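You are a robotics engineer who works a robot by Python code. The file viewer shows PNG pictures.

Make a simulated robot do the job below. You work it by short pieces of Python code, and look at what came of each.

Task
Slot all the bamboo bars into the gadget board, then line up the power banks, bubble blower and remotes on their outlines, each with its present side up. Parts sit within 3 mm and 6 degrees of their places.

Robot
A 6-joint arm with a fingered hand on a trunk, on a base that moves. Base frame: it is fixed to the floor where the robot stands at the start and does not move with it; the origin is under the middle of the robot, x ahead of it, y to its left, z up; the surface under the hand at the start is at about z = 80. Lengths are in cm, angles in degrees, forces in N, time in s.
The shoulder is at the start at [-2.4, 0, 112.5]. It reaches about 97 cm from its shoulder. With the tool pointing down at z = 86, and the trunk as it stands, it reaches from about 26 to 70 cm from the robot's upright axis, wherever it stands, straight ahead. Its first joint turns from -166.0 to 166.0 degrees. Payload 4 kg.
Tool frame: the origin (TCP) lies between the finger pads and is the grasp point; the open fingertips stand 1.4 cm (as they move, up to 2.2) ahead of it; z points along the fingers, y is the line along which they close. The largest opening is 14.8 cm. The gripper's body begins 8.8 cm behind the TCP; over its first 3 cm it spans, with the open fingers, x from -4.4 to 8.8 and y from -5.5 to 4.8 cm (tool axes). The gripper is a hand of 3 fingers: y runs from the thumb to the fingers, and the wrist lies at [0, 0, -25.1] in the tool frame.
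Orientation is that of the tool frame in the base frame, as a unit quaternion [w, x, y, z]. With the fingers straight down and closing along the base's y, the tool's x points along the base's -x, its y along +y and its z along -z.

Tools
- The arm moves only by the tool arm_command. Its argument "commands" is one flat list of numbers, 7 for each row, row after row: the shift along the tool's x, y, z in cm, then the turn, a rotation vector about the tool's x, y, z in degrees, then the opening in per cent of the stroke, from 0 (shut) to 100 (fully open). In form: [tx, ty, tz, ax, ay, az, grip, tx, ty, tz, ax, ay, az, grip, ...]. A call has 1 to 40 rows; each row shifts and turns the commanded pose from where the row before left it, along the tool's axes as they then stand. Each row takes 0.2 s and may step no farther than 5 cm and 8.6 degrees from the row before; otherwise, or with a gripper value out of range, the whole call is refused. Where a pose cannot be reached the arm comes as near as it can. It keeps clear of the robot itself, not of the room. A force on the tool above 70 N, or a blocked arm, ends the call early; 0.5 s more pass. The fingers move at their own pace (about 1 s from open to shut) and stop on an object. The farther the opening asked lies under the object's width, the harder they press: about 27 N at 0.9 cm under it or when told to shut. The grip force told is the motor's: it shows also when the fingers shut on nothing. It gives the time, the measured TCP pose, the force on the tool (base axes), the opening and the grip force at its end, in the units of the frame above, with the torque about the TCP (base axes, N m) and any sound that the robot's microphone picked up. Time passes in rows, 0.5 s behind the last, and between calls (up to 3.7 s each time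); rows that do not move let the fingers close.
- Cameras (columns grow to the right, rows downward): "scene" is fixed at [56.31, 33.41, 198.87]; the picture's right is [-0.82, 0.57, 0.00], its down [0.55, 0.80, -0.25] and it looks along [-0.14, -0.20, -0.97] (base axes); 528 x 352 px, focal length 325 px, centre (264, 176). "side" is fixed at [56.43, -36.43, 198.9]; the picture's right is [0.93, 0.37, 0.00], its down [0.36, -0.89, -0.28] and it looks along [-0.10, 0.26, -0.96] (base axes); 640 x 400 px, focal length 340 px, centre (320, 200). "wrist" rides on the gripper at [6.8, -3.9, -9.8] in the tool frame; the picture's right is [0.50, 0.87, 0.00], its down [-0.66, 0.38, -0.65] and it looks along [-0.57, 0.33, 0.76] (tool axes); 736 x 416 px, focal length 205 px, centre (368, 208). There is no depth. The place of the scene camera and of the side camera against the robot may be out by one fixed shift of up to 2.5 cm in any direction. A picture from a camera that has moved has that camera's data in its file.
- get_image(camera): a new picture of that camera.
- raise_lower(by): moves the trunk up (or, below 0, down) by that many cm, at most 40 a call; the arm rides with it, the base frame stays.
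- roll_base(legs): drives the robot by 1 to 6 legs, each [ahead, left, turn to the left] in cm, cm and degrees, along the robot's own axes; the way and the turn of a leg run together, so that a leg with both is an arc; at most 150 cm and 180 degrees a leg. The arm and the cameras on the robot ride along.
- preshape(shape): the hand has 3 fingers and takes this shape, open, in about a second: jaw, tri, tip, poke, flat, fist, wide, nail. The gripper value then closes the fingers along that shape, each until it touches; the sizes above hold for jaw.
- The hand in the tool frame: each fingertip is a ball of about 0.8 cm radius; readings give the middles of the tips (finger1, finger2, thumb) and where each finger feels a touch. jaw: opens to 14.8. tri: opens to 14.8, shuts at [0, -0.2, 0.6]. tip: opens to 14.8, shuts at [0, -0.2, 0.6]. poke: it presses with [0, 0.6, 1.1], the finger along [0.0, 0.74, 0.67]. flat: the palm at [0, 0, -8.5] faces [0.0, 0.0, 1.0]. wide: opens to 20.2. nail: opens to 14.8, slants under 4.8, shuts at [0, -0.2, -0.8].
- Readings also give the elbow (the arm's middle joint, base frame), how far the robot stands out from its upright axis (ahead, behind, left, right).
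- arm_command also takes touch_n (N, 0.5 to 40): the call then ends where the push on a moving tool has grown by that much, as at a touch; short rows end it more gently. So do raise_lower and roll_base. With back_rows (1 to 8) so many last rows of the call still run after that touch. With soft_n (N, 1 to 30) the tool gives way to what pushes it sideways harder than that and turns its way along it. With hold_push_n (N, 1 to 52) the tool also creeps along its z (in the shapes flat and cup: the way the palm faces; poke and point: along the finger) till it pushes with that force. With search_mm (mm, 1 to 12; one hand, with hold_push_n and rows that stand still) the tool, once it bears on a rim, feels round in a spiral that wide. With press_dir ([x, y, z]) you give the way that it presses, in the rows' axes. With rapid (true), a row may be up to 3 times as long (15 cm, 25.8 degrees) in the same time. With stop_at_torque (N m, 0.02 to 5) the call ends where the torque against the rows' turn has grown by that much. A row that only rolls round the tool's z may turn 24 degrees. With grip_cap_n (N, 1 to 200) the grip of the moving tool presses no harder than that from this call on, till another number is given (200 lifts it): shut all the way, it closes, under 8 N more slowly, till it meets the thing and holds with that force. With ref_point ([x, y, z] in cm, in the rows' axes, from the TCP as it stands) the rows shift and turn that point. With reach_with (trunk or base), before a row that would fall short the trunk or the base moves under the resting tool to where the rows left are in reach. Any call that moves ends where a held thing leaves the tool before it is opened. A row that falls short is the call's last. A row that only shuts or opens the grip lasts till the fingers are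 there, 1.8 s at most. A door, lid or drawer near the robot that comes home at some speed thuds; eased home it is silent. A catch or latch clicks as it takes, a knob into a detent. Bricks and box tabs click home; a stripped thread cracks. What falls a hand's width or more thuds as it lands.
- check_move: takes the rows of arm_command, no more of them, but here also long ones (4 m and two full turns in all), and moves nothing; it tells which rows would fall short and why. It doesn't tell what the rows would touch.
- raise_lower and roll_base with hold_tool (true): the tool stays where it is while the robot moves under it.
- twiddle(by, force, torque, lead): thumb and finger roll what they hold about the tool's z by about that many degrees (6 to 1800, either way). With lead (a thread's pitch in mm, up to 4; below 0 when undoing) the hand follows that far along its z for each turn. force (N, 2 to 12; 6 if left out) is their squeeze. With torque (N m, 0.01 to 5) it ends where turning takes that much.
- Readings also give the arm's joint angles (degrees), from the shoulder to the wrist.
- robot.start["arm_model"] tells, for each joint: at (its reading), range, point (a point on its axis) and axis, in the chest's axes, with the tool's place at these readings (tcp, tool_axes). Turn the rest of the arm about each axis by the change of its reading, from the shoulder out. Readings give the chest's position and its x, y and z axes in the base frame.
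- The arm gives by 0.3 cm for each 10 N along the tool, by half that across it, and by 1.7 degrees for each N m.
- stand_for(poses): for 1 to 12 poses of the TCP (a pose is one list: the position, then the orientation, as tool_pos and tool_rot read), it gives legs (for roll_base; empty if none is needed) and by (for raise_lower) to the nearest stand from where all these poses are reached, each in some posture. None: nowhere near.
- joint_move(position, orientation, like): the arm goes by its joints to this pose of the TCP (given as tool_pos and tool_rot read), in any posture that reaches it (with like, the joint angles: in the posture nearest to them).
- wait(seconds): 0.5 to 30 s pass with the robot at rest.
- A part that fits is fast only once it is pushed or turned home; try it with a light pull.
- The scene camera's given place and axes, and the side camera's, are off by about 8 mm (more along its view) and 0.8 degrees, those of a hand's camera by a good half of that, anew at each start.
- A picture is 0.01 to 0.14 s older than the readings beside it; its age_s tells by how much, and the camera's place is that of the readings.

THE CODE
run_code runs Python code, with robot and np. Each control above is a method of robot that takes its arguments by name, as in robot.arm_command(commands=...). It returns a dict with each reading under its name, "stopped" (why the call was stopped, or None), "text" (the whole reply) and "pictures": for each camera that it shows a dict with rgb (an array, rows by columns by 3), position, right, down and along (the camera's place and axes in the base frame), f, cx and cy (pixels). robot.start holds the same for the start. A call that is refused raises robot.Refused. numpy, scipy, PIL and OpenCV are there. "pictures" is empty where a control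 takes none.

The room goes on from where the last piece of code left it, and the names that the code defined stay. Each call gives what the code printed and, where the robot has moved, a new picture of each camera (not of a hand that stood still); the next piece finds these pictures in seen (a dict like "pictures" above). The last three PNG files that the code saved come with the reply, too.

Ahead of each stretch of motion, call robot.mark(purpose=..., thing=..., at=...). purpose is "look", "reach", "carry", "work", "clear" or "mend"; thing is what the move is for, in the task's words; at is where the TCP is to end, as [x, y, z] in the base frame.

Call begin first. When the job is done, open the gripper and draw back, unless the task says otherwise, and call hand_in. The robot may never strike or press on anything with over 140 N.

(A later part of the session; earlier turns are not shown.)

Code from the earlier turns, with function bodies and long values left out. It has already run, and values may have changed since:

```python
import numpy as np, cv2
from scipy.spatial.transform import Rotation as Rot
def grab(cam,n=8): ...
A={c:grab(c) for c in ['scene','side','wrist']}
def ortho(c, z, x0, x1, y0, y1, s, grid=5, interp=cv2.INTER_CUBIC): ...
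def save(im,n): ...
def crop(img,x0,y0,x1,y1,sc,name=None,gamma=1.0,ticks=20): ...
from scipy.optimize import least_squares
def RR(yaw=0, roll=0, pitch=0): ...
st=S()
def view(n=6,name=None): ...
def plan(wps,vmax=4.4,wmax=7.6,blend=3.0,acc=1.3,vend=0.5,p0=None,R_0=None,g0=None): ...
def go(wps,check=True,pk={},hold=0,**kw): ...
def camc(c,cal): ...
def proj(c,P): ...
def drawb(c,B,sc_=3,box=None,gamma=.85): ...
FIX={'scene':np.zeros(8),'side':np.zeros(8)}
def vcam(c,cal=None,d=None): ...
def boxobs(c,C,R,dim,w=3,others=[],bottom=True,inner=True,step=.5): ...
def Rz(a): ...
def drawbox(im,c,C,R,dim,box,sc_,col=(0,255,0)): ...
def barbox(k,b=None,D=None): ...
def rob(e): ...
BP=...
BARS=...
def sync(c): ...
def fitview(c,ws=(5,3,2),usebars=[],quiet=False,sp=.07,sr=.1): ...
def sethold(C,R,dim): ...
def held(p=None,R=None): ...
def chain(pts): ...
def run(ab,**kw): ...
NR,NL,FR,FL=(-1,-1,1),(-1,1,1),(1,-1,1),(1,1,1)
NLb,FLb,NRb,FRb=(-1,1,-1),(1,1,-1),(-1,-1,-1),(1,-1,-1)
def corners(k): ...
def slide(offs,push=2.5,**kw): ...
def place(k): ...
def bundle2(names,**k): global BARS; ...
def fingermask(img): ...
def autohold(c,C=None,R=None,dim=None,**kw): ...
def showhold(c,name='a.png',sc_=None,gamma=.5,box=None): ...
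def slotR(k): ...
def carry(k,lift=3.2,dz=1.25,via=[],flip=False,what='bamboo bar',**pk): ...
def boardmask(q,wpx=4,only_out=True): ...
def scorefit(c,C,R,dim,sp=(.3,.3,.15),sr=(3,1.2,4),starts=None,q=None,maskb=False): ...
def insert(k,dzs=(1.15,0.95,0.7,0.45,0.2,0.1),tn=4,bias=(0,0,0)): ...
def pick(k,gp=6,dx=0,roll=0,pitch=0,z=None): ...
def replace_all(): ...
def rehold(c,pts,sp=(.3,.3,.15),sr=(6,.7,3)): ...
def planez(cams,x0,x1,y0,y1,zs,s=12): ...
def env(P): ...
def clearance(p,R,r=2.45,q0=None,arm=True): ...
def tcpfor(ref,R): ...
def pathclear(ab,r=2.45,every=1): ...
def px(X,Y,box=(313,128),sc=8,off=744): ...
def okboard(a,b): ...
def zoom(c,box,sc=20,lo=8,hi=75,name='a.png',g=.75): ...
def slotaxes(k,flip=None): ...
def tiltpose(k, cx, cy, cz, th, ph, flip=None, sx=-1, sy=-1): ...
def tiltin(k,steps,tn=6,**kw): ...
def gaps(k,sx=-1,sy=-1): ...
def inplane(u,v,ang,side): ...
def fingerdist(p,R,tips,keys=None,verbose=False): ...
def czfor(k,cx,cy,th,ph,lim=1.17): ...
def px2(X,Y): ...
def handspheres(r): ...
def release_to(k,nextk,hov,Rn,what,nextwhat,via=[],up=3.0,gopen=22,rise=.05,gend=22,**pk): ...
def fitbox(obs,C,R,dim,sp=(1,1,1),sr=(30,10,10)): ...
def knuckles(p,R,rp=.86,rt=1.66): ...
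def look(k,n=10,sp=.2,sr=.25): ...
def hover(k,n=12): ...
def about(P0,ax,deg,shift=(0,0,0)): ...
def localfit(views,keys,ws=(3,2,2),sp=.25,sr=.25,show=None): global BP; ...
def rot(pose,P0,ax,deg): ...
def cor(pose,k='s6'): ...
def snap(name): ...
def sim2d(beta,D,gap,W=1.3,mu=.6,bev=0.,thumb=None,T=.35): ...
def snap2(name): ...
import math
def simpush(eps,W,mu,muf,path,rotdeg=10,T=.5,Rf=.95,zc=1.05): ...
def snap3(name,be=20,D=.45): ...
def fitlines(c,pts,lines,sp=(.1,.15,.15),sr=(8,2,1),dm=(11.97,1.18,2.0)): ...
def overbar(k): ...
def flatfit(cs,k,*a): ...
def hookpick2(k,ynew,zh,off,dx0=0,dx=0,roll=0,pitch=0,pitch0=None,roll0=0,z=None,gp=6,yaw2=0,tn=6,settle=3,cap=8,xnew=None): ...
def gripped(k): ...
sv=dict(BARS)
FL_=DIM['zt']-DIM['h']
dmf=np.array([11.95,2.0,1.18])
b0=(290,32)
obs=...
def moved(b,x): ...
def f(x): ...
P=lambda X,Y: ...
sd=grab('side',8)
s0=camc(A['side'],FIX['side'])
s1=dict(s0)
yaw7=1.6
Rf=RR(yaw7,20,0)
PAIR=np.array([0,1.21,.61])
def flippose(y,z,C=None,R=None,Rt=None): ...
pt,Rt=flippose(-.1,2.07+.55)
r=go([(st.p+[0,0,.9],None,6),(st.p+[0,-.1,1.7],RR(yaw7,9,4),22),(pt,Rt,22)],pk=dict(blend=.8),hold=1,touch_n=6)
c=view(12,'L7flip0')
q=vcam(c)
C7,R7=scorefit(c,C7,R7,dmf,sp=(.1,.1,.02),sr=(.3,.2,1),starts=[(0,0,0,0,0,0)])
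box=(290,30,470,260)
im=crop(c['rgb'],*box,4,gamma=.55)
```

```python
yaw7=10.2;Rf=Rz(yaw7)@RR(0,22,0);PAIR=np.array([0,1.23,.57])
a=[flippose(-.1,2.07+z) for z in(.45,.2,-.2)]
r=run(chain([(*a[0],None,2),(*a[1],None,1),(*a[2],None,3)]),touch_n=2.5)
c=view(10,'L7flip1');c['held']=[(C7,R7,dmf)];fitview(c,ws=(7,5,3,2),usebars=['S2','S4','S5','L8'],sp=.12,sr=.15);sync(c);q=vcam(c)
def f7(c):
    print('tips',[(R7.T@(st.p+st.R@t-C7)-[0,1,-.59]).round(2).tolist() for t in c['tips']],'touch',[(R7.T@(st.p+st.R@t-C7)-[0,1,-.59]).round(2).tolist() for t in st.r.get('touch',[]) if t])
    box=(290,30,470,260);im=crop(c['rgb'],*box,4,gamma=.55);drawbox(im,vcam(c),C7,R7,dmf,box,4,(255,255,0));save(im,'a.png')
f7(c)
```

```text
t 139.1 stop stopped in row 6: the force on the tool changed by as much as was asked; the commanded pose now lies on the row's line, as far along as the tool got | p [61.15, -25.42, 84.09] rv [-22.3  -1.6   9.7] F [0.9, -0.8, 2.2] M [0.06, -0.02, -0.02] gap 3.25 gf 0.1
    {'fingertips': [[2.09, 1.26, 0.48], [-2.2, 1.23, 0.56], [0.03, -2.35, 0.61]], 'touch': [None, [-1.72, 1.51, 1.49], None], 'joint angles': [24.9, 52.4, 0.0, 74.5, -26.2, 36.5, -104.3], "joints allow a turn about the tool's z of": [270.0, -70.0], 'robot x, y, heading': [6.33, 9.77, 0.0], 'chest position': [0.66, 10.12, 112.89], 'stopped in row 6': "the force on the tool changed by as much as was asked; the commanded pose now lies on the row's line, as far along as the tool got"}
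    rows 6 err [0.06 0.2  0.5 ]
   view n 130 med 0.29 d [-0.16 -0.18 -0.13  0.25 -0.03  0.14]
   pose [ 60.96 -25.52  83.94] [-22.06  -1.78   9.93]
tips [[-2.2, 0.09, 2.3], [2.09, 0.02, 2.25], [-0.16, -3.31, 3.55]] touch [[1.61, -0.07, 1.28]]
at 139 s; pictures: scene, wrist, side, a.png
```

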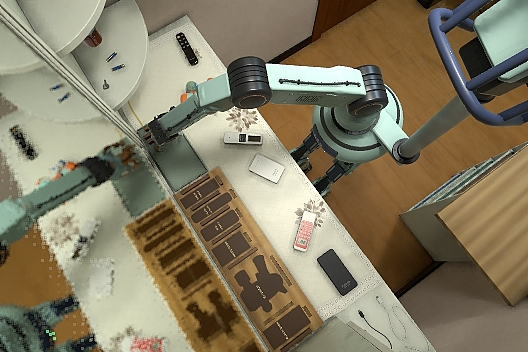

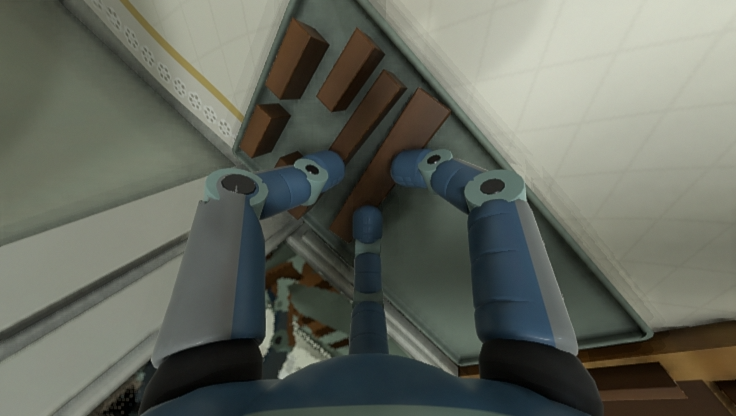

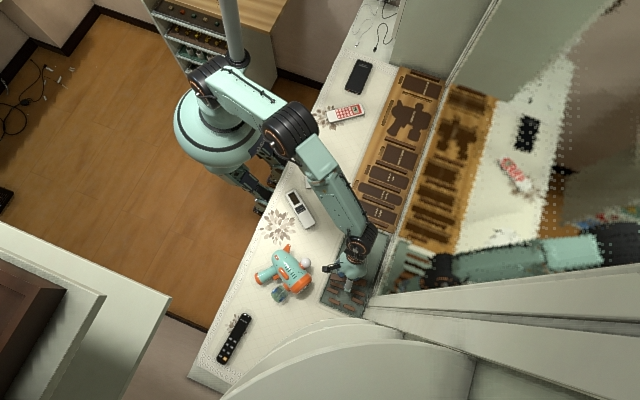

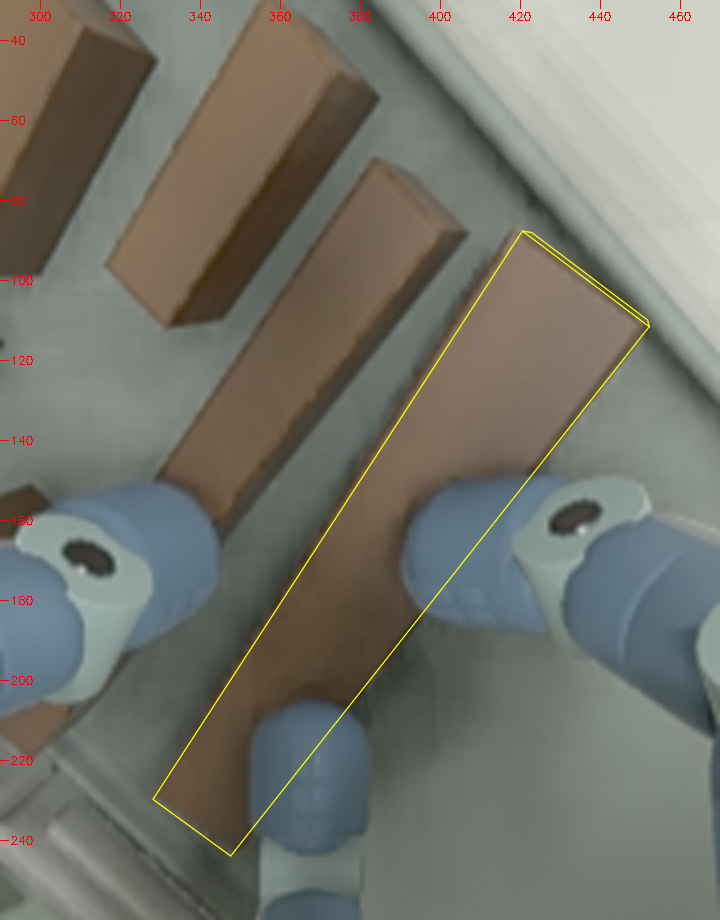

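```python
e=Rz(yaw7)[:,1];ex=Rz(yaw7)[:,0]
ys=np.array([.12,.3,.5,.72,.95,1.18,1.4,1.6]);zs=np.interp(ys,[0,.32,.65,1,1.38,1.79],[0,-.02,-.07,-.16,-.3,-.5])
ab=[(st.p+e*y+ex*.12*y+[0,0,z],st.R,22) for y,z in zip(ys,zs)]
r=run(ab,hold_push_n=2.5,press_dir=[float(x) for x in st.R.T@[0,0,-1]])
c=view(10,'L7flip2');c['held']=[(C7+[0,.8,.5],R7,(12,3.5,2.4))];fitview(c,ws=(7,5,3,2),usebars=['S2','S4','S5','L8'],sp=.12,sr=.15);sync(c);q=vcam(c);f7(c)
```

```text
t 141.1 stop None | p [60.92, -23.78, 83.55] rv [-22.3  -1.5   9.8] F [0.1, 1.3, -0.4] M [-0.03, -0.03, -0.01] gap 3.29 gf 0.0
    {'fingertips': [[2.09, 1.26, 0.48], [-2.18, 1.24, 0.64], [0.03, -2.35, 0.61]], 'joint angles': [23.6, 51.8, 0.0, 76.6, -27.7, 35.6, -101.4], "joints allow a turn about the tool's z of": [270.0, -70.0], 'robot x, y, heading': [6.33, 9.77, 0.0], 'chest position': [0.66, 10.11, 112.89]}
    rows 8 err [0.05 0.13 0.01]
   view n 131 med 0.24 d [-0.08 -0.18 -0.14  0.28 -0.03  0.09]
   pose [ 60.86 -23.96  83.47] [-22.03  -1.65   9.93]
tips [[-2.04, 1.64, 1.83], [2.23, 1.54, 1.69], [0.01, -1.76, 3.07]] touch []
at 141 s; pictures: scene, wrist, side, a.png
```

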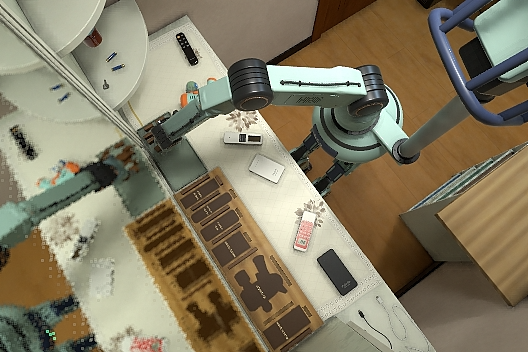

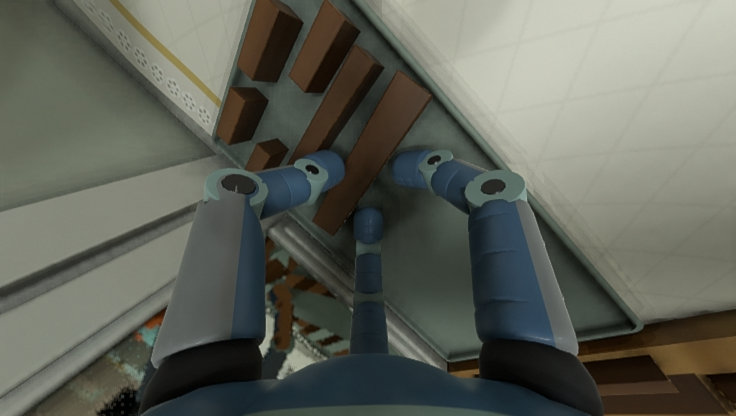

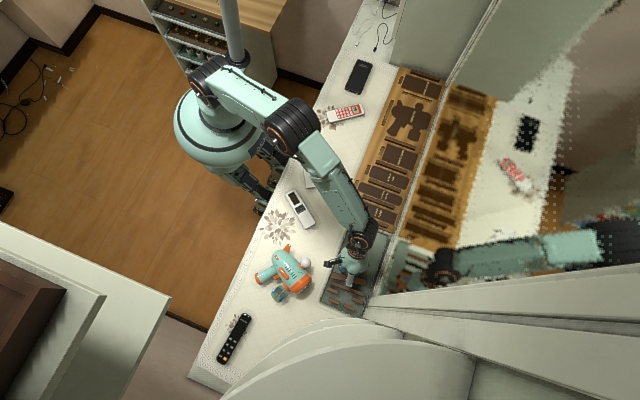

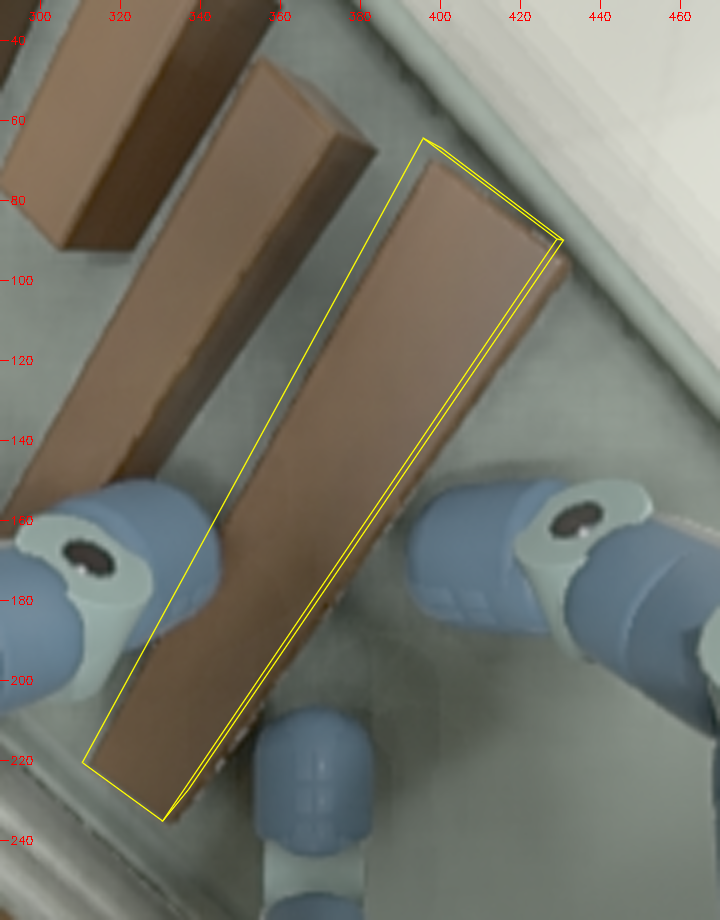

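```python
C7,R7=scorefit(c,C7+R7@[.2,.2,0],R7,dmf,sp=(.15,.15,.02),sr=(.3,.2,1),starts=[(0,0,0,0,0,0)]);yaw7=Rot.from_matrix(R7).as_rotvec(degrees=True)[2];print(C7.round(2),yaw7)
Rf=Rz(yaw7)@RR(0,22,0.8)
a=[flippose(y,z) for y,z in((.9,2.6),(-.15,2.7),(-.3,2.5),(-.3,2.0))]
r=run(chain([(*a[0],None,1),(*a[1],None,1),(*a[2],None,2),(*a[3],None,4)]),touch_n=3.5)
def see7(name):
    c=view(8,name);c['held']=[(C7+[0,.8,.5],R7,(12,3.5,2.4))];fitview(c,ws=(7,5,3,2),usebars=['S2','S4','S5','L8'],sp=.12,sr=.15);sync(c);f7(c);return c
c=see7('L7flip3')
```

```text
scorefit [-0.11  0.02 -0.    0.07  0.07 -0.08] score 0.728
[ 61.13 -25.36  81.3 ] 10.148564860504909
t 143.8 stop stopped in row 8: the force on the tool changed by as much as was asked; the commanded pose now lies on the row's line, as far along as the tool got | p [61.21, -25.41, 84.08] rv [-22.2  -2.8   9.6] F [1.1, 1.0, 1.8] M [0.0, 0.05, 0.0] gap 3.28 gf 0.0
    {'fingertips': [[2.09, 1.26, 0.48], [-2.12, 1.16, 0.6], [0.03, -2.35, 0.61]], 'touch': [[1.71, 1.49, 1.5], None, None], 'joint angles': [25.0, 52.1, 0.0, 75.1, -26.0, 35.1, -104.1], "joints allow a turn about the tool's z of": [270.0, -70.0], 'robot x, y, heading': [6.33, 9.77, 0.0], 'chest position': [0.66, 10.12, 112.89], 'stopped in row 8': "the force on the tool changed by as much as was asked; the commanded pose now lies on the row's line, as far along as the tool got"}
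    rows 8 err [0.05 0.17 0.36]
   view n 123 med 0.29 d [-0.11 -0.11 -0.17  0.22  0.03  0.04]
   pose [ 61.14 -25.48  83.93] [-21.98  -2.81   9.65]
tips [[-2.09, -0.12, 2.25], [2.12, -0.27, 2.27], [-0.07, -3.52, 3.55]] touch [[-1.69, -0.3, 1.23]]
at 144 s; pictures: scene, wrist, side, a.png
```

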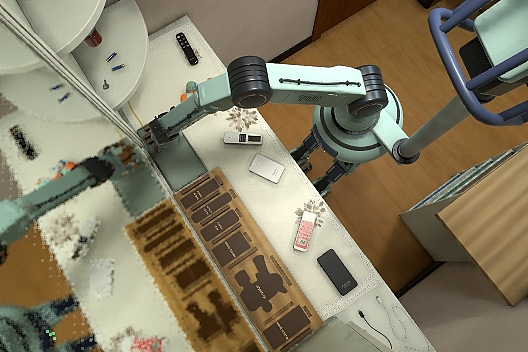

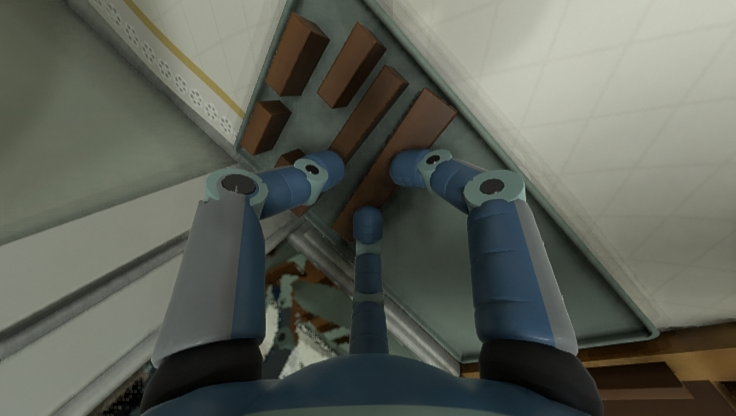

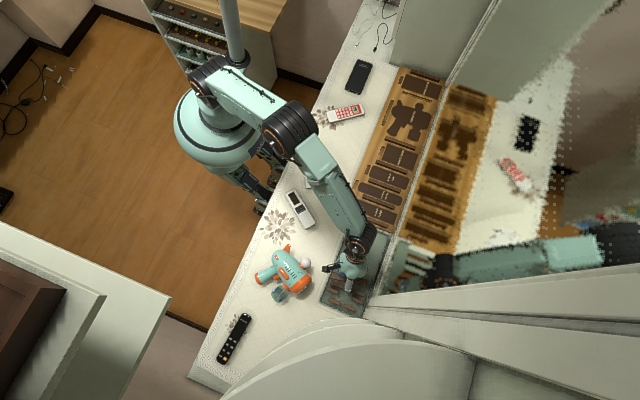

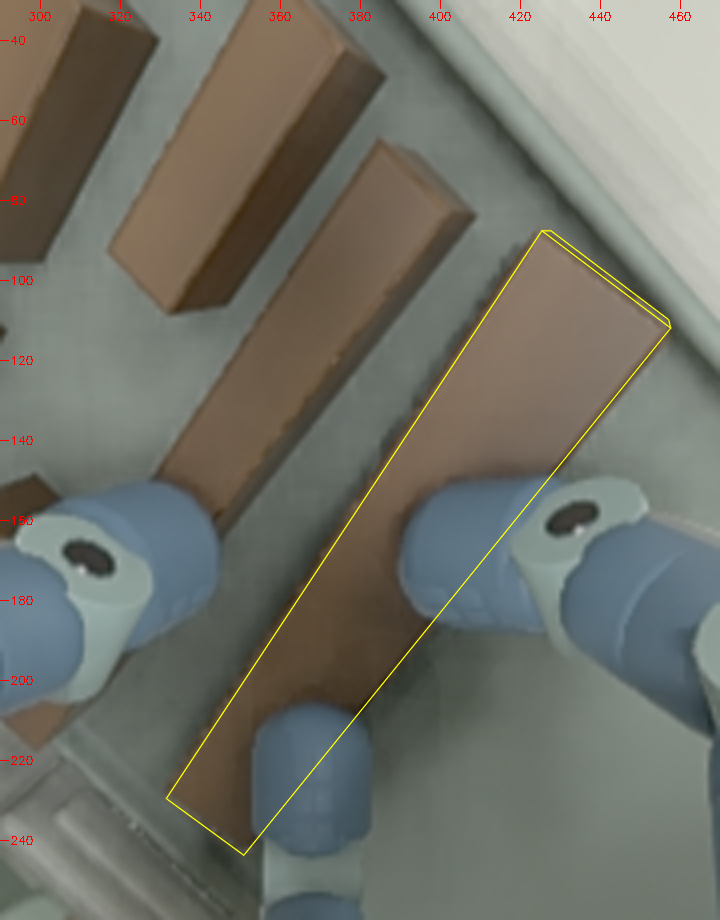

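```python
e=Rz(yaw7)[:,1];ex=Rz(yaw7)[:,0]
ab=[(st.p+e*y+ex*.1*y+[0,0,z],st.R,22) for y,z in((.12,-.03),(.32,-.02),(.52,-.03),(.7,-.06))]
r=run(ab,touch_n=10)
c=see7('L7flip4');print(r.get('contact_force'))
```

```text
t 145.0 stop None | p [61.23, -24.72, 84.16] rv [-22.3  -2.8   9.6] F [-0.7, 0.1, 3.1] M [-0.02, 0.06, -0.02] gap 3.3 gf 0.1
    {'fingertips': [[2.13, 1.09, 0.52], [-2.12, 1.16, 0.6], [0.03, -2.35, 0.61]], 'touch': [[1.82, 1.41, 1.48], None, None], 'joint angles': [24.5, 51.8, 0.0, 75.8, -26.5, 35.0, -103.1], "joints allow a turn about the tool's z of": [270.0, -70.0], 'robot x, y, heading': [6.33, 9.77, 0.0], 'chest position': [0.65, 10.12, 112.89]}
    rows 4 err [0.14 0.06 0.29]
   view n 126 med 0.27 d [-0.1  -0.22 -0.17  0.27  0.1   0.09]
   pose [ 61.14 -24.89  83.97] [-22.05  -2.69   9.67]
tips [[-2.04, 0.28, 2.32], [2.22, 0.3, 2.3], [0.03, -2.94, 3.58]] touch [[-1.71, 0.21, 1.31]]
[-0.7, 0.1, 3.1]
at 145 s; pictures: scene, wrist, side, a.png
```

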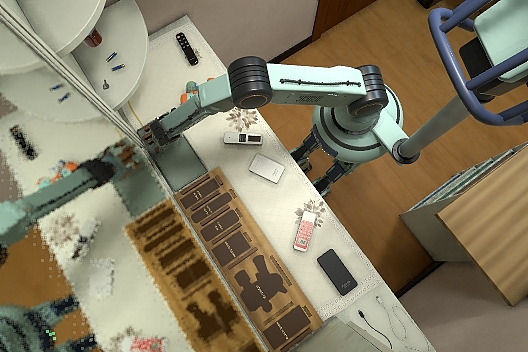

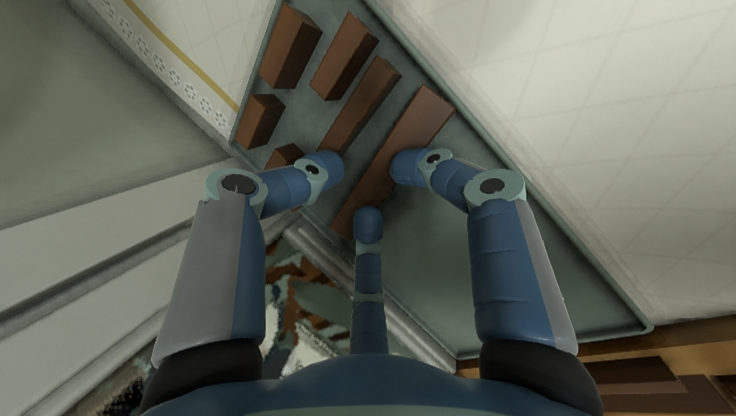

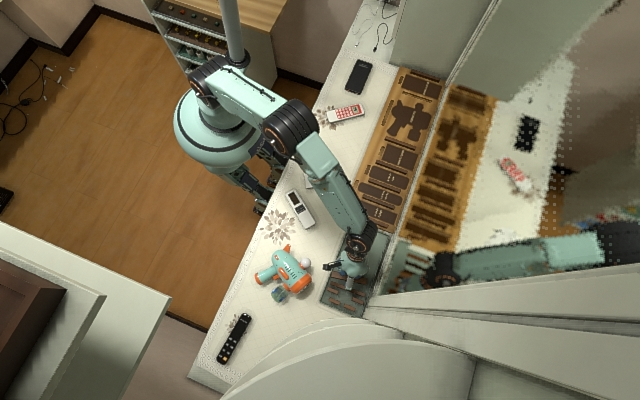

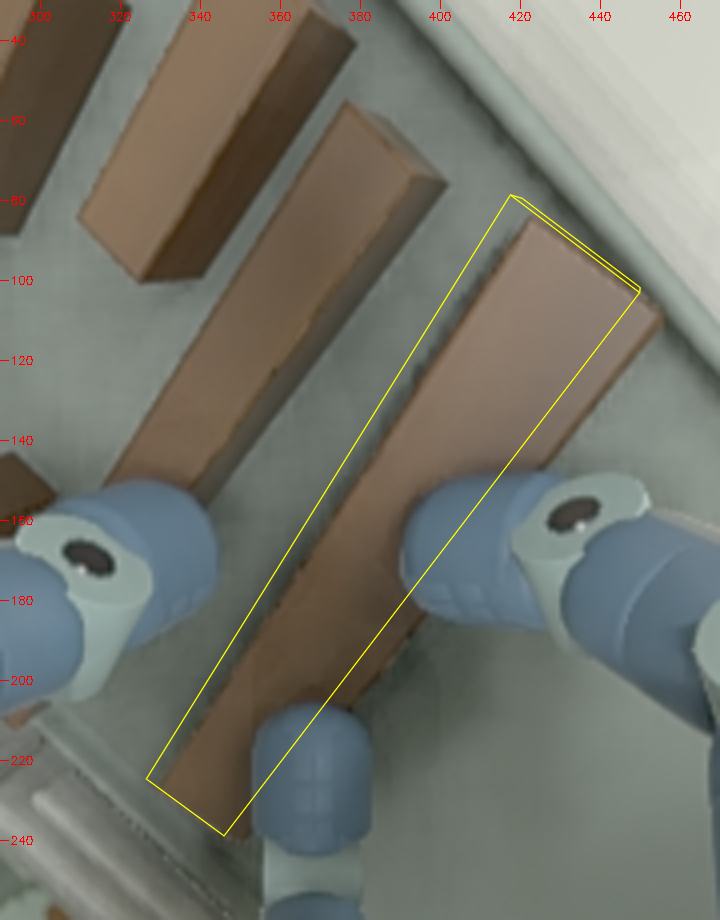

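```python
def tipped(x):
    Rb=Rz(yaw7+x[3])@Rot.from_euler('x',-x[2],degrees=True).as_matrix();piv=C7+R7@[x[0],1+x[1],0];piv[2]=FL_
    return piv-Rb@[0,1,-.59],Rb
def fit7(c,pts,x0=(0,0,15,0)):
    q=vcam(c)
    def f(x):
        C,R=tipped(x);return np.r_[np.concatenate([(proj(q,C+R@(np.array(u)*dmf/2))-p) for u,p in pts]),x[0]/.3,x[3]/3]
    r=least_squares(f,x0);print('dx,dy,theta,dyaw',r.x.round(2),r.fun.round(1));C,R=tipped(r.x)
    C2,R2=scorefit(c,C,R,dmf,sp=(.1,.1,.1),sr=(5,.3,1),starts=[(0,0,0,0,0,0)]);print(Rot.from_matrix(Rz(-yaw7)@R2).as_rotvec(degrees=True).round(1),(R7.T@(C2+R2@[0,1,-.59]-C7)-[0,1,-.59]).round(2))
    box=(290,30,470,260);im=crop(c['rgb'],*box,4,gamma=.55);im2=im.copy();drawbox(im,q,C,R,dmf,box,4,(255,255,0));save(np.hstack([im,im2]),'a.png');return r.x
x7=fit7(c,[(NR,(422.3,84.0)),(NL,(456.4,110.5)),(FR,(328.6,227.5))])
```

```text
dx,dy,theta,dyaw [ 0.08  0.32  0.94 -0.65] [ 1.2  0.8 -1.  -1.  -0.2  0.2  0.3 -0.2]
   scorefit [-0.04  0.02 -0.01 -0.19  0.09 -0.09] score 0.726
[-1.1  0.1 -0.7] [0.04 0.33 0.01]
at 145 s; pictures: a.png
```

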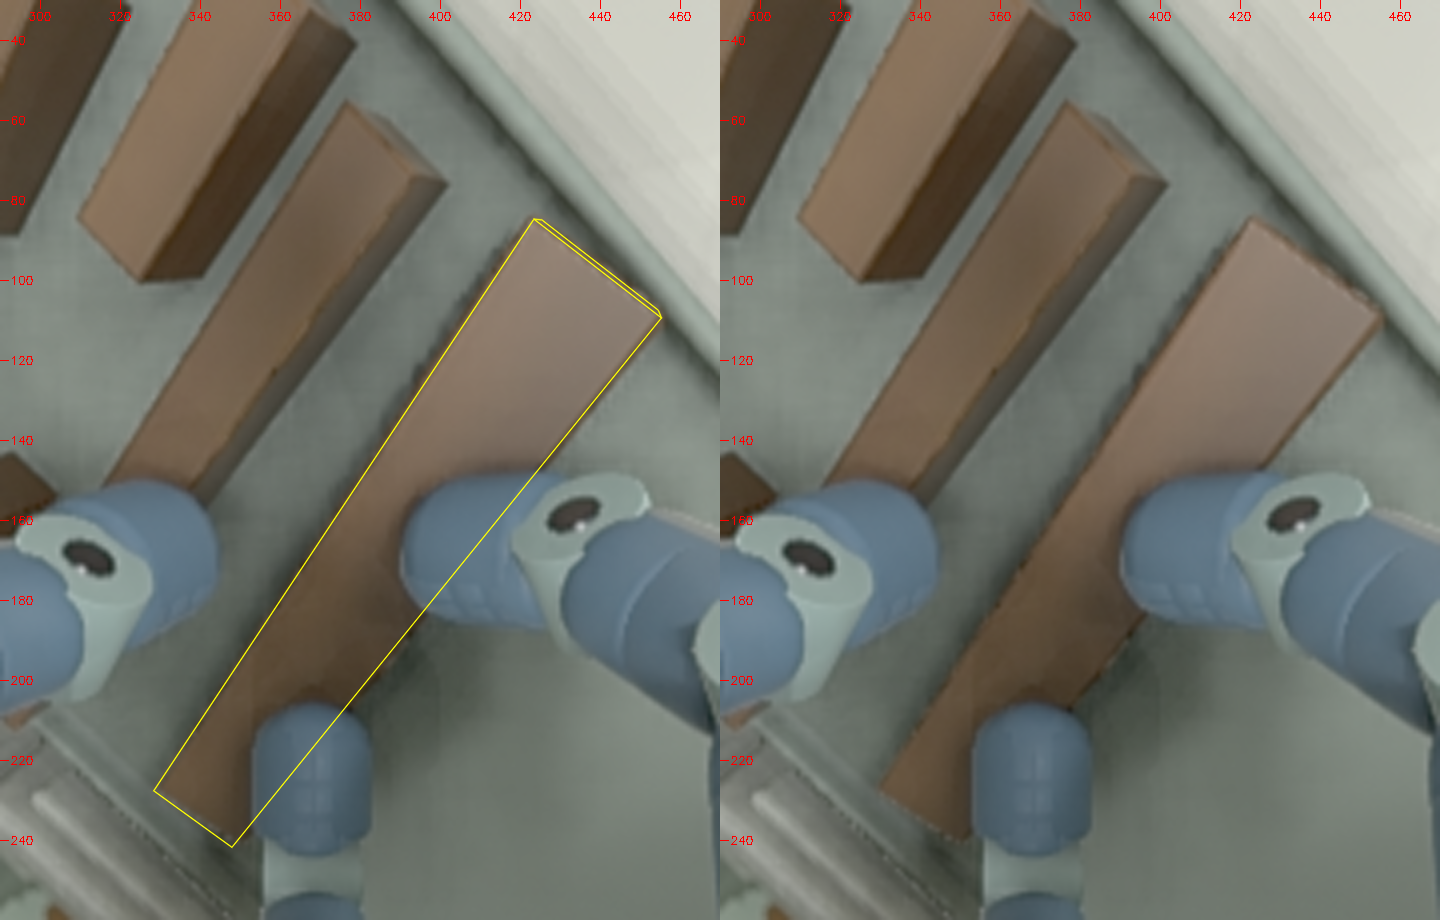

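```python
c=view(25,'L7flip4b');c['held']=[(C7+[0,.8,.5],R7,(12,3.5,2.4))];fitview(c,ws=(5,3,2),usebars=['S2','S4','S5','L8'],sp=.12,sr=.15);sync(c);q=vcam(c)
print('cam in bar axes',(R7.T@(q['position']-C7)-[0,1,-.59]).round(2))
box=(315,70,470,250);ims=[]
for x in((.05,.33,0,-.6),(0.0,0,18,0)):
    im=zoom(c,box,5,10,125,None,g=.7).copy();drawbox(im,q,*tipped(x),dmf,box,5,(255,255,0));ims.append(im)
save(np.hstack(ims),'a.png');zoom(c,(320,150,420,250),10,10,110,'b.png',g=.7);
```

```text
view n 124 med 0.28 d [-0.06 -0.14 -0.08  0.17  0.05  0.06]
   pose [ 61.14 -24.9   83.96] [-22.02  -2.69   9.68]
cam in bar axes [-6.49 -0.38 13.28]
at 145 s; pictures: a.png, b.png
```

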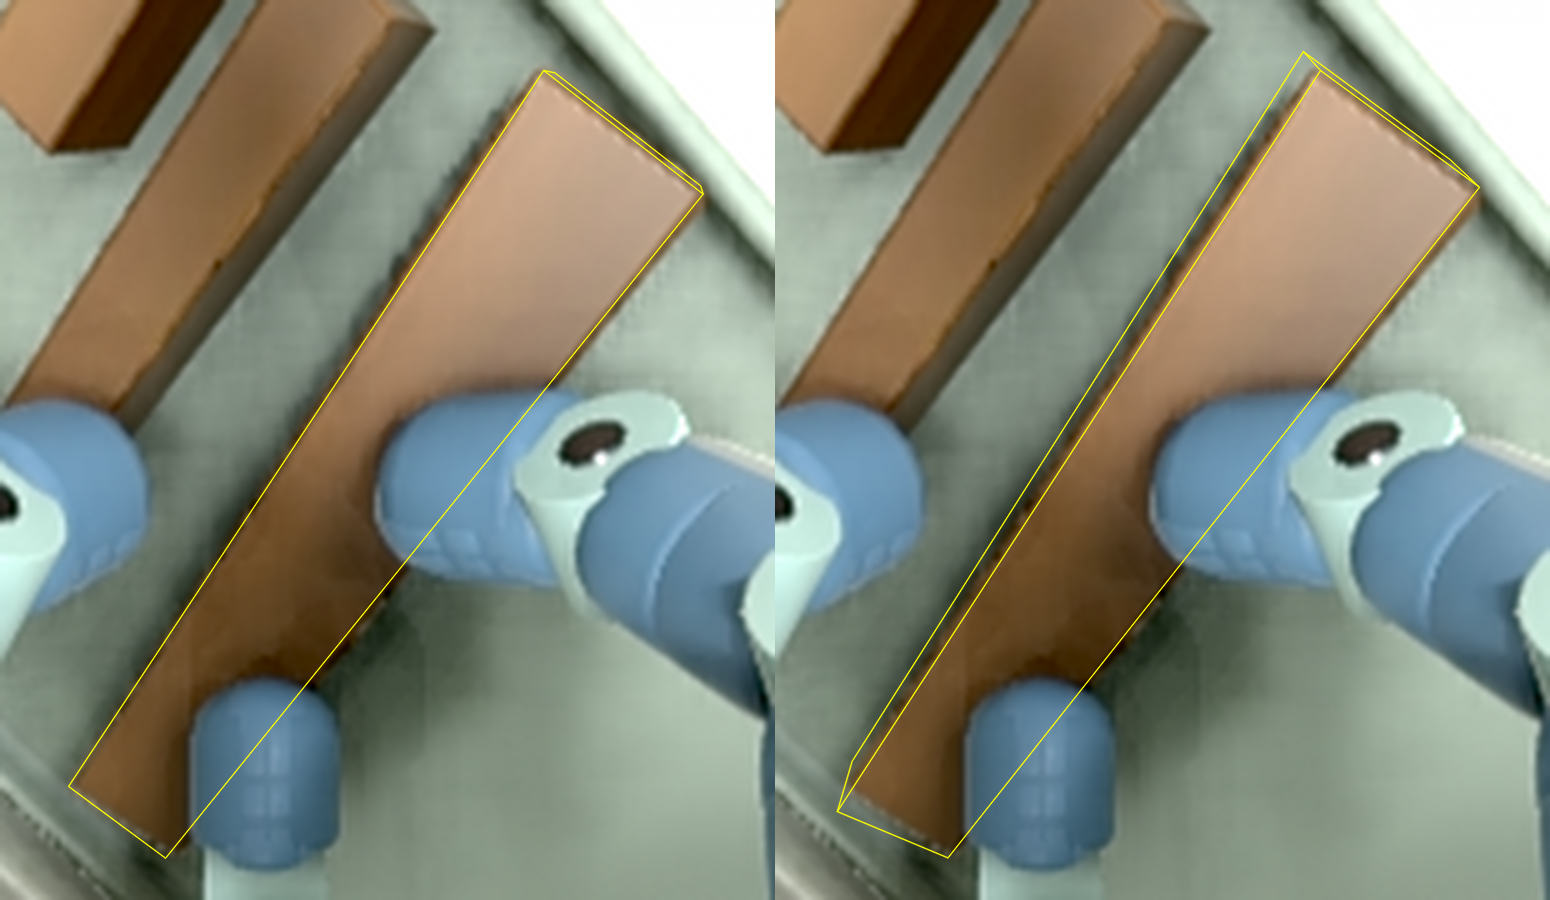

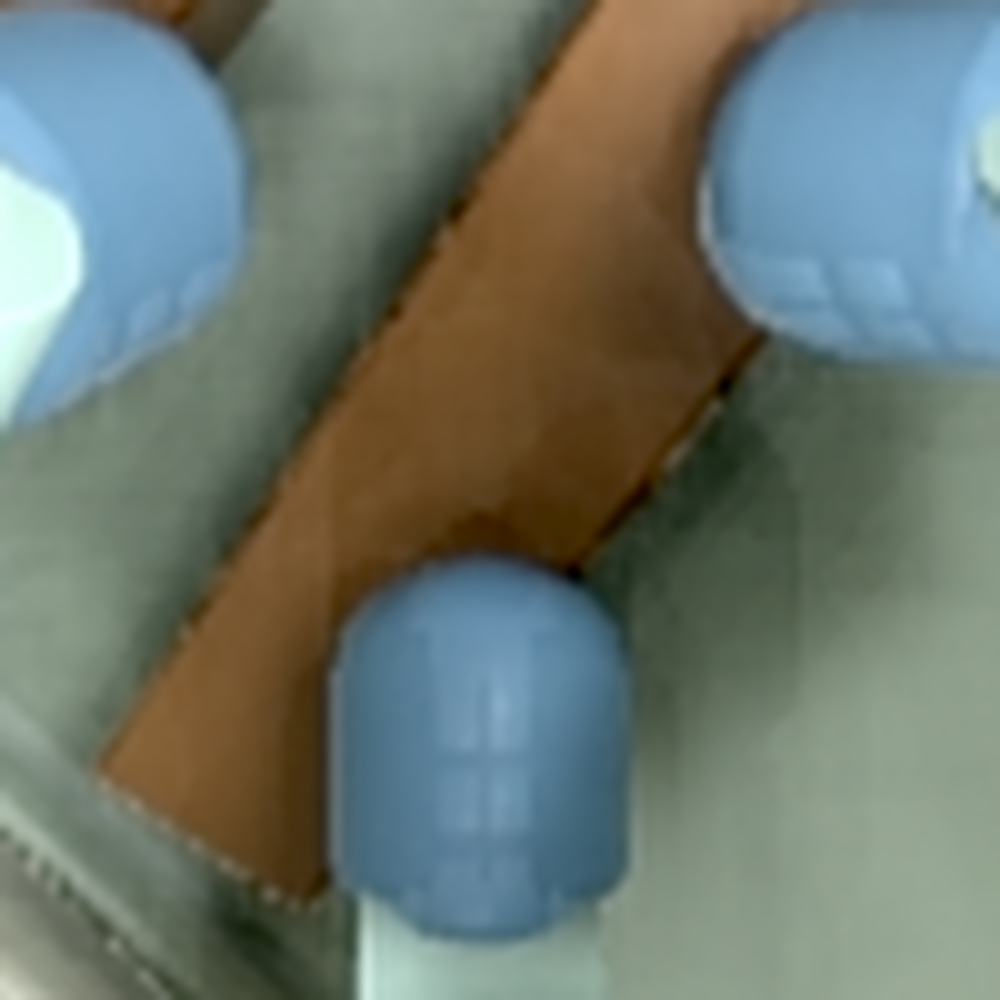

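```python
def edgefit(c,C,R,dm,free=(0,1,5),fd=(1,),ws=(4,3,2)):
    q=vcam(c);dm=np.array(dm,float);x=np.zeros(9)
    def pose(x): return C+R@x[:3],R@Rot.from_rotvec(x[3:6],degrees=True).as_matrix(),dm+x[6:]
    sig=np.full(9,1e-3);sig[list(free)]=[.5 if i<3 else 3 for i in free];sig[[6+i for i in fd]]=.5
    for w in ws:
        U,m,n,_=boxobs(q,*pose(x),w=w,step=.3)
        def f(x):
            C2,R2,d=pose(x);return np.r_[rob(np.sum((proj(q,C2+(U*d/2)@R2.T)-m)*n,1)/.6),x/sig]
        r=least_squares(f,x,x_scale=np.minimum(sig,.1));x=r.x
    print('  n',len(U),'med',np.median(np.abs(r.fun[:-9])).round(2),x.round(2));return pose(x)
Cs_,Rs_=tipped((.05,.36,0,-.3))
for v in (c,):
    C8,R8,d8=edgefit(v,Cs_,Rs_,dmf,fd=(0,1));print(C8.round(2),d8.round(2))
def simV(o,mu,path,w=1.2,h=2.1,W=1.32,muf=1.,Rf=.9,T=.4,z0=1.1,y0=None,ret=False):
    b=math.pi/2;I=(w*w+h*h)/12;g=981.;dt=2e-5;k=2e6;cd=1200.;kt=1e6
    loc=[(-w/2,-h/2),(w/2,-h/2),(w/2,h/2),(-w/2,h/2)];x=o-h/2;y=w/2+.002;vx=vy=om=0.
    pts=np.array(path,float);seg_=len(pts)-1;spr={};n=int(T/dt);n0=12000;rest=None
    for it in range(n0+n+5000):
        u=min(max(it-n0,0)/n,1)*seg_;i=min(int(u),seg_-1);f=u-i;mv=n0<it<n0+n
        if it==n0: rest=round(90-math.degrees(b))
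        tx=pts[i,0]+(pts[i+1,0]-pts[i,0])*f;ty=pts[i,1]+(pts[i+1,1]-pts[i,1])*f
        tvx=(pts[i+1,0]-pts[i,0])*seg_/T*mv;tvy=(pts[i+1,1]-pts[i,1])*seg_/T*mv
        c_,s_=math.cos(b),math.sin(b);Fx=0;Fy=-g;M=0;cs=[]
        for j,(a,e) in enumerate(loc):
            px_,py=x+c_*a-s_*e,y+s_*a+c_*e
            if py<-.8: cs.append(((j,0),px_,py,0,1,-.8-py,mu,0,0))
            if py<0:
                if px_<0: cs.append(((j,1),px_,py,1,0,-px_,mu,0,0) if -px_<-py else((j,2),px_,py,0,1,-py,mu,0,0))
                if px_>W: cs.append(((j,3),px_,py,-1,0,px_-W,mu,0,0) if px_-W<-py else((j,4),px_,py,0,1,-py,mu,0,0))
        for j,px_ in enumerate((0,W)):
            a=c_*(px_-x)+s_*(0-y);e=-s_*(px_-x)+c_*(0-y);da=abs(a)-w/2;de=abs(e)-h/2
            if da<0 and de<0:
                nx,ny=((math.copysign(1,a),0) if da>de else(0,math.copysign(1,e)));cs.append(((j,5,nx),px_,0,-(c_*nx-s_*ny),-(s_*nx+c_*ny),-max(da,de),mu,0,0))
        a=c_*(tx-x)+s_*(ty-y);e=-s_*(tx-x)+c_*(ty-y);a2=max(-w/2,min(w/2,a));e2=max(-h/2,min(h/2,e));dd=math.hypot(a-a2,e-e2)
        if 0<dd<Rf:
            px_,py=x+c_*a2-s_*e2,y+s_*a2+c_*e2;cs.append(('t',px_,py,(px_-tx)/dd,(py-ty)/dd,Rf-dd,muf,tvx,tvy))
        ns={}
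        for key,px_,py,nx,ny,pen,m_,ox,oy in cs:
            rx,ry=px_-x,py-y;ux,uy=vx-om*ry-ox,vy+om*rx-oy;fn=max(0,k*pen-cd*(ux*nx+uy*ny));vt=-ux*ny+uy*nx
            sp=spr.get(key,0)+vt*dt;ft=-kt*sp-cd*.5*vt
            if abs(ft)>m_*fn: ft=math.copysign(m_*fn,ft);sp=-ft/kt
            ns[key]=sp;fx,fy=fn*nx-ft*ny,fn*ny+ft*nx;Fx+=fx;Fy+=fy;M+=rx*fy-ry*fx
        spr=ns;vx+=Fx*dt;vy+=Fy*dt;om+=M/I*dt;x+=vx*dt;y+=vy*dt;b+=om*dt
    c_,s_=math.cos(b),math.sin(b)
    return rest,round(math.degrees(b)),round(float(x+c_*w/2+s_*h/2-W),2),round(float(y+s_*w/2-c_*h/2),2)
for nm,path in(('A',[(-2.2,1.1),(-1.7,1.1),(-1.45,1.55),(-1.0,1.8),(-.7,1.8)]),('B',[(-2.2,1.1),(-1.7,1.1),(-1.3,1.3),(-.8,1.5)])):
    for mu in(.25,.45,.8): print(nm,mu,[simV(o,mu,path) for o in(1.12,1.2,1.28)])
```

```text
n 72 med 0.16 [-0.04  0.01 -0.   -0.    0.    0.13 -0.1   0.13  0.  ]
[ 61.08 -24.99  81.32] [11.85  2.13  1.18]
A 0.25 [(35, 46, 0.42, 0.22), (33, 48, 0.43, 0.26), (32, 48, 0.44, 0.27)]
A 0.45 [(33, 48, 0.43, 0.26), (28, 51, 0.47, 0.34), (21, 55, 0.51, 0.46)]
A 0.8 [(30, 50, 0.45, 0.3), (25, 53, 0.49, 0.4), (16, 57, 0.55, 0.55)]
B 0.25 [(35, 44, 0.62, 0.29), (33, 45, 0.57, 0.25), (32, 46, 0.57, 0.27)]
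B 0.45 [(33, 44, 0.57, 0.25), (28, 49, 0.57, 0.34), (21, 54, 0.59, 0.48)]
B 0.8 [(30, 47, 0.57, 0.3), (25, 51, 0.58, 0.4), (16, 57, 0.6, 0.56)]
at 145 s; pictures: none, as the robot has not moved
```

```python
dmf=np.array([11.95,2.13,1.18]);C7,R7=C8.copy(),R8.copy();yaw7=Rot.from_matrix(R7).as_rotvec(degrees=True)[2];print(C7.round(2),yaw7)
e=Rz(yaw7)[:,1];P0=st.p+st.R@PAIR;R1=Rz(yaw7)@RR(0,22,0.4);R2=Rz(3)@RR(0,22,.4)
A1=P0-e*1.15+[0,0,.04];A2=A1+[.25,2.4,0]
t=lambda P,R:(P-R@PAIR,R)
Cn=C7+[.3,2.4,0];Rn=RR(3,0,0);hov=Cn+Rz(3)@[0,.62,0];hov[2]=84.0
ab=chain([(*t(P0-e*.2+[0,0,.4],R1),22,1),(*t(A1+[0,0,.35],R1),22,1),(*t(A1,R1),22,2),(*t(A2,R2),22,5),(None,None,22,1),(*t(A2+[0,0,.9],R2),22,1)])
ab+=plan([(hov+[0,0,.9],RR(3,9,0),27),(hov,Rn,29)],p0=ab[-1][0],R_0=ab[-1][1],g0=22,blend=.6);ab.append(ab[-1])
robot.mark(purpose='mend',thing='bamboo bar',at=[61.4,-22.0,82.4])
r=run(ab,touch_n=5)
c=view(10,'L7over');c['held']=[(Cn,Rz(3),(12.5,3.5,1.4))];fitview(c,ws=(7,5,3,2),usebars=['S2','S4','S5','L8'],sp=.12,sr=.15);sync(c);q=vcam(c)
C7,R7=scorefit(c,Cn,Rz(4),dmf,sp=(.3,.4,.03),sr=(.3,.2,4),starts=[(0,dy,0,0,0,a) for dy in(-.4,0) for a in(-2,2,5)]);yaw7=Rot.from_matrix(R7).as_rotvec(degrees=True)[2];print(C7.round(2),yaw7)
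box=(150,0,560,300);im=crop(c['rgb'],*box,3.2,gamma=.55)
for k in BARS: drawbox(im,q,*barbox(k),box,3.2)
drawbox(im,q,C7,R7,dmf,box,3.2,(255,255,0));save(im,'a.png')
print([(st.p+st.R@t).round(2).tolist() for t in c['tips']])
```

```text
[ 61.08 -24.99  81.32] 9.975492606671956
t 149.6 stop None | p [61.53, -21.89, 84.03] rv [ 0.  -0.2  3. ] F [-0.2, -0.6, 0.0] M [-0.02, -0.02, 0.0] gap 4.2 gf 0.1
    {'fingertips': [[2.5, 1.5, 0.61], [-2.48, 1.34, 0.48], [-0.03, -2.94, 0.61]], 'joint angles': [28.9, 57.3, 0.0, 60.6, 4.6, 55.2, -124.3], "joints allow a turn about the tool's z of": [290.0, -40.0], 'robot x, y, heading': [6.33, 9.77, 0.0], 'chest position': [0.67, 10.12, 112.89]}
    rows 18 err [0.19 0.08 0.03]
   view n 188 med 0.23 d [-0.13 -0.25 -0.15  0.19  0.14  0.05]
   pose [ 61.36 -22.06  83.88] [ 0.08 -0.2   3.09]
   scorefit [-0.17 -0.67 -0.03  0.09  0.03  1.63] score 0.708
[ 61.26 -23.27  81.3 ] 5.631550766049866
[[58.79, -20.69, 83.26], [63.77, -20.58, 83.41], [61.55, -24.99, 83.26]]
at 150 s; pictures: scene, wrist, side, a.png
```

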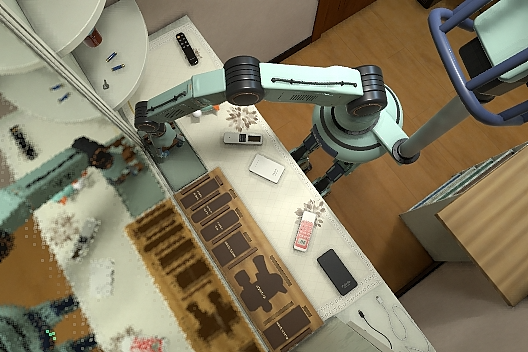

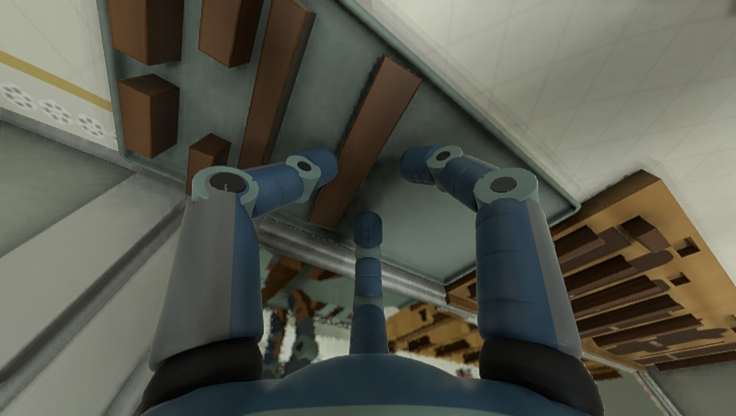

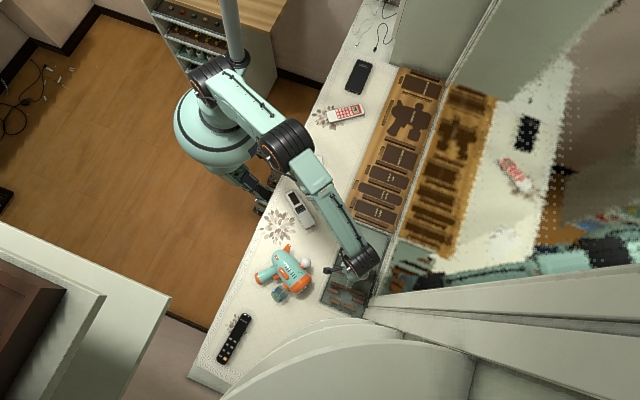

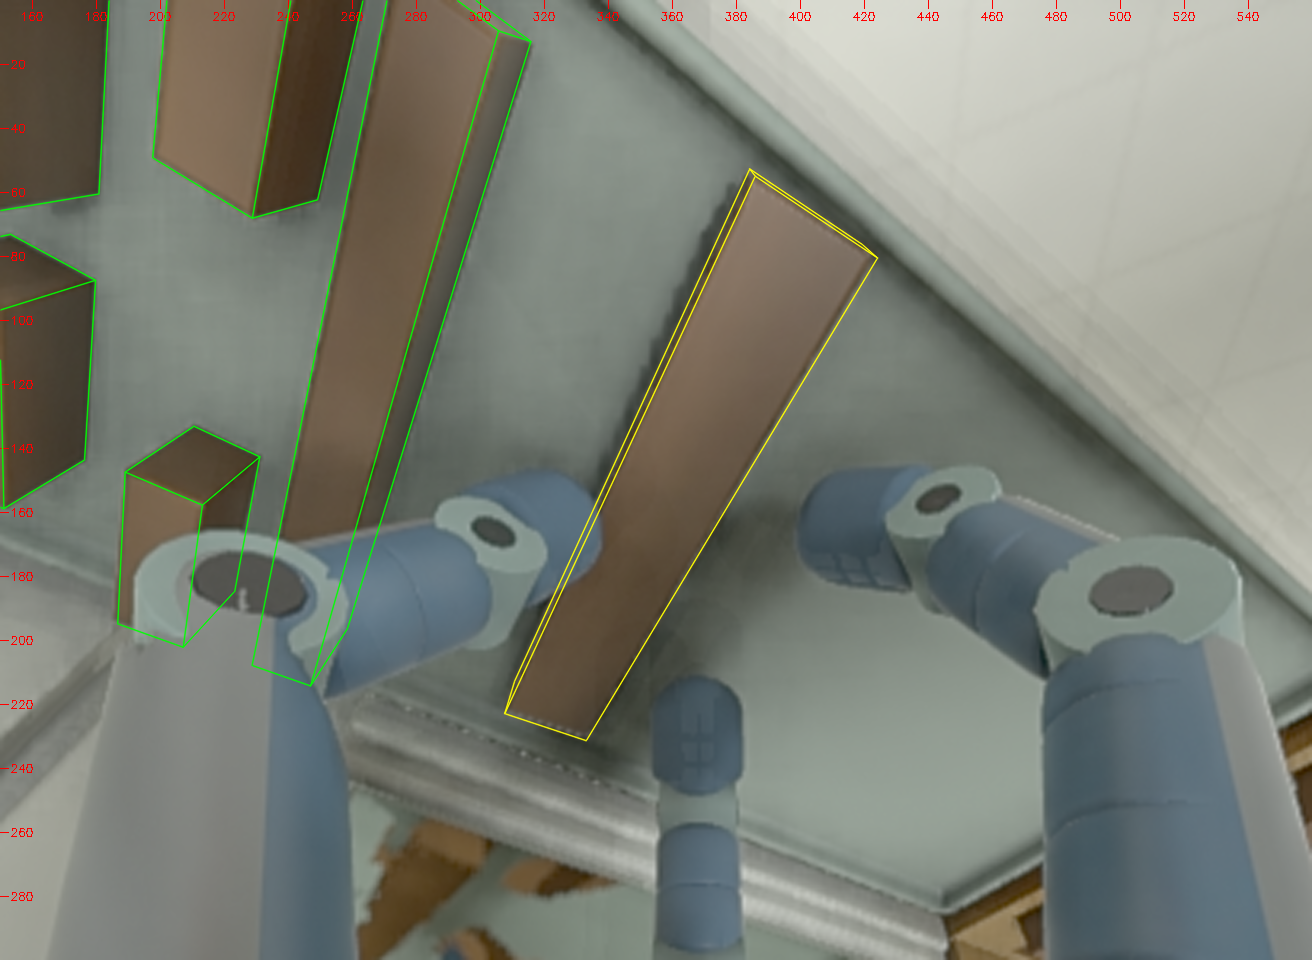

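```python
Rg=RR(yaw7,0,0);g=C7+R7@[0,.8,0]
P_=lambda z:np.array([g[0],g[1],z])
r=run(chain([(P_(83.55),Rg,29,2),(P_(82.6),None,29,2),(P_(82.1),None,29,3)]),touch_n=2.5)
print(r.get('touch'),[(st.p+st.R@t).round(2).tolist() for t in r['fingertips']])
if r['stopped'] and st.p[2]<82.75:
    st.grip=29
    r=run(chain([(st.p+[0,-.1,.12],None,29,1),(None,None,12,1),(None,None,12,2)]),grip_cap_n=4)
c=view(10,'L7fl');c['held']=[(C7,R7,(12.5,3.,1.4))];fitview(c,ws=(7,5,3,2),usebars=['S2','S4','S5','L8'],sp=.12,sr=.15);sync(c);q=vcam(c)
autohold(c,C7,R7,dmf);showhold(c)
```

```text
t 151.8 stop stopped in row 7: the force on the tool changed by as much as was asked; the commanded pose now lies on the row's line, as far along as the tool got | p [61.26, -22.17, 82.56] rv [-0.6 -0.1  5.3] F [-0.1, 0.2, 0.0] M [0.01, 0.01, 0.03] gap 4.25 gf 0.1
    {'fingertips': [[2.5, 1.5, 0.61], [-2.48, 1.34, 0.48], [-0.03, -2.94, 0.61]], 'touch': [None, [-2.18, 1.77, 1.52], None], 'joint angles': [29.0, 58.9, 0.0, 60.1, 4.1, 54.1, -126.6], "joints allow a turn about the tool's z of": [300.0, -40.0], 'robot x, y, heading': [6.33, 9.77, 0.0], 'chest position': [0.66, 10.12, 112.89], 'stopped in row 7': "the force on the tool changed by as much as was asked; the commanded pose now lies on the row's line, as far along as the tool got"}
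    rows 7 err [0.08 0.3  0.46]
[None, [-2.18, 1.77, 1.52], None] [[58.63, -20.91, 81.93], [63.61, -20.61, 82.07], [61.56, -25.1, 81.98]]
t 153.0 stop None | p [61.12, -22.21, 82.5] rv [-0.6  0.   5.3] F [-0.1, 0.0, 0.3] M [-0.01, 0.0, -0.03] gap 2.75 gf 4.1
    {'mean force': [0.08, -0.32, 0.0], 'fingertips': [[1.63, 1.03, 0.49], [-1.61, 1.13, 0.5], [-0.04, -2.32, 0.59]], 'touch': [[1.71, 0.57, 0.49], [-1.62, 0.44, 0.47], [-0.03, -1.76, 0.6]], 'joint angles': [29.1, 58.8, 0.0, 60.2, 4.1, 54.1, -126.6], "joints allow a turn about the tool's z of": [300.0, -40.0], 'robot x, y, heading': [6.33, 9.77, 0.0], 'chest position': [0.67, 10.11, 112.89]}
    rows 4 err [-0.14  0.06 -0.18]
   view n 204 med 0.23 d [-0.12 -0.32 -0.09  0.24  0.06  0.01]
   pose [ 61.04 -22.55  82.42] [-0.32 -0.01  5.39]
   scorefit [ 0.01  0.23 -0.17  5.25 -0.54 -0.51] score 0.725
   bar [ 61.25 -23.03  81.13] [ 5.4 -0.2  5.1] tips in bar [[-1.8, 1.58, 0.67], [1.44, 1.7, 0.62], [-0.11, -1.75, 0.89]]
at 153 s; pictures: scene, wrist, side, a.png
```

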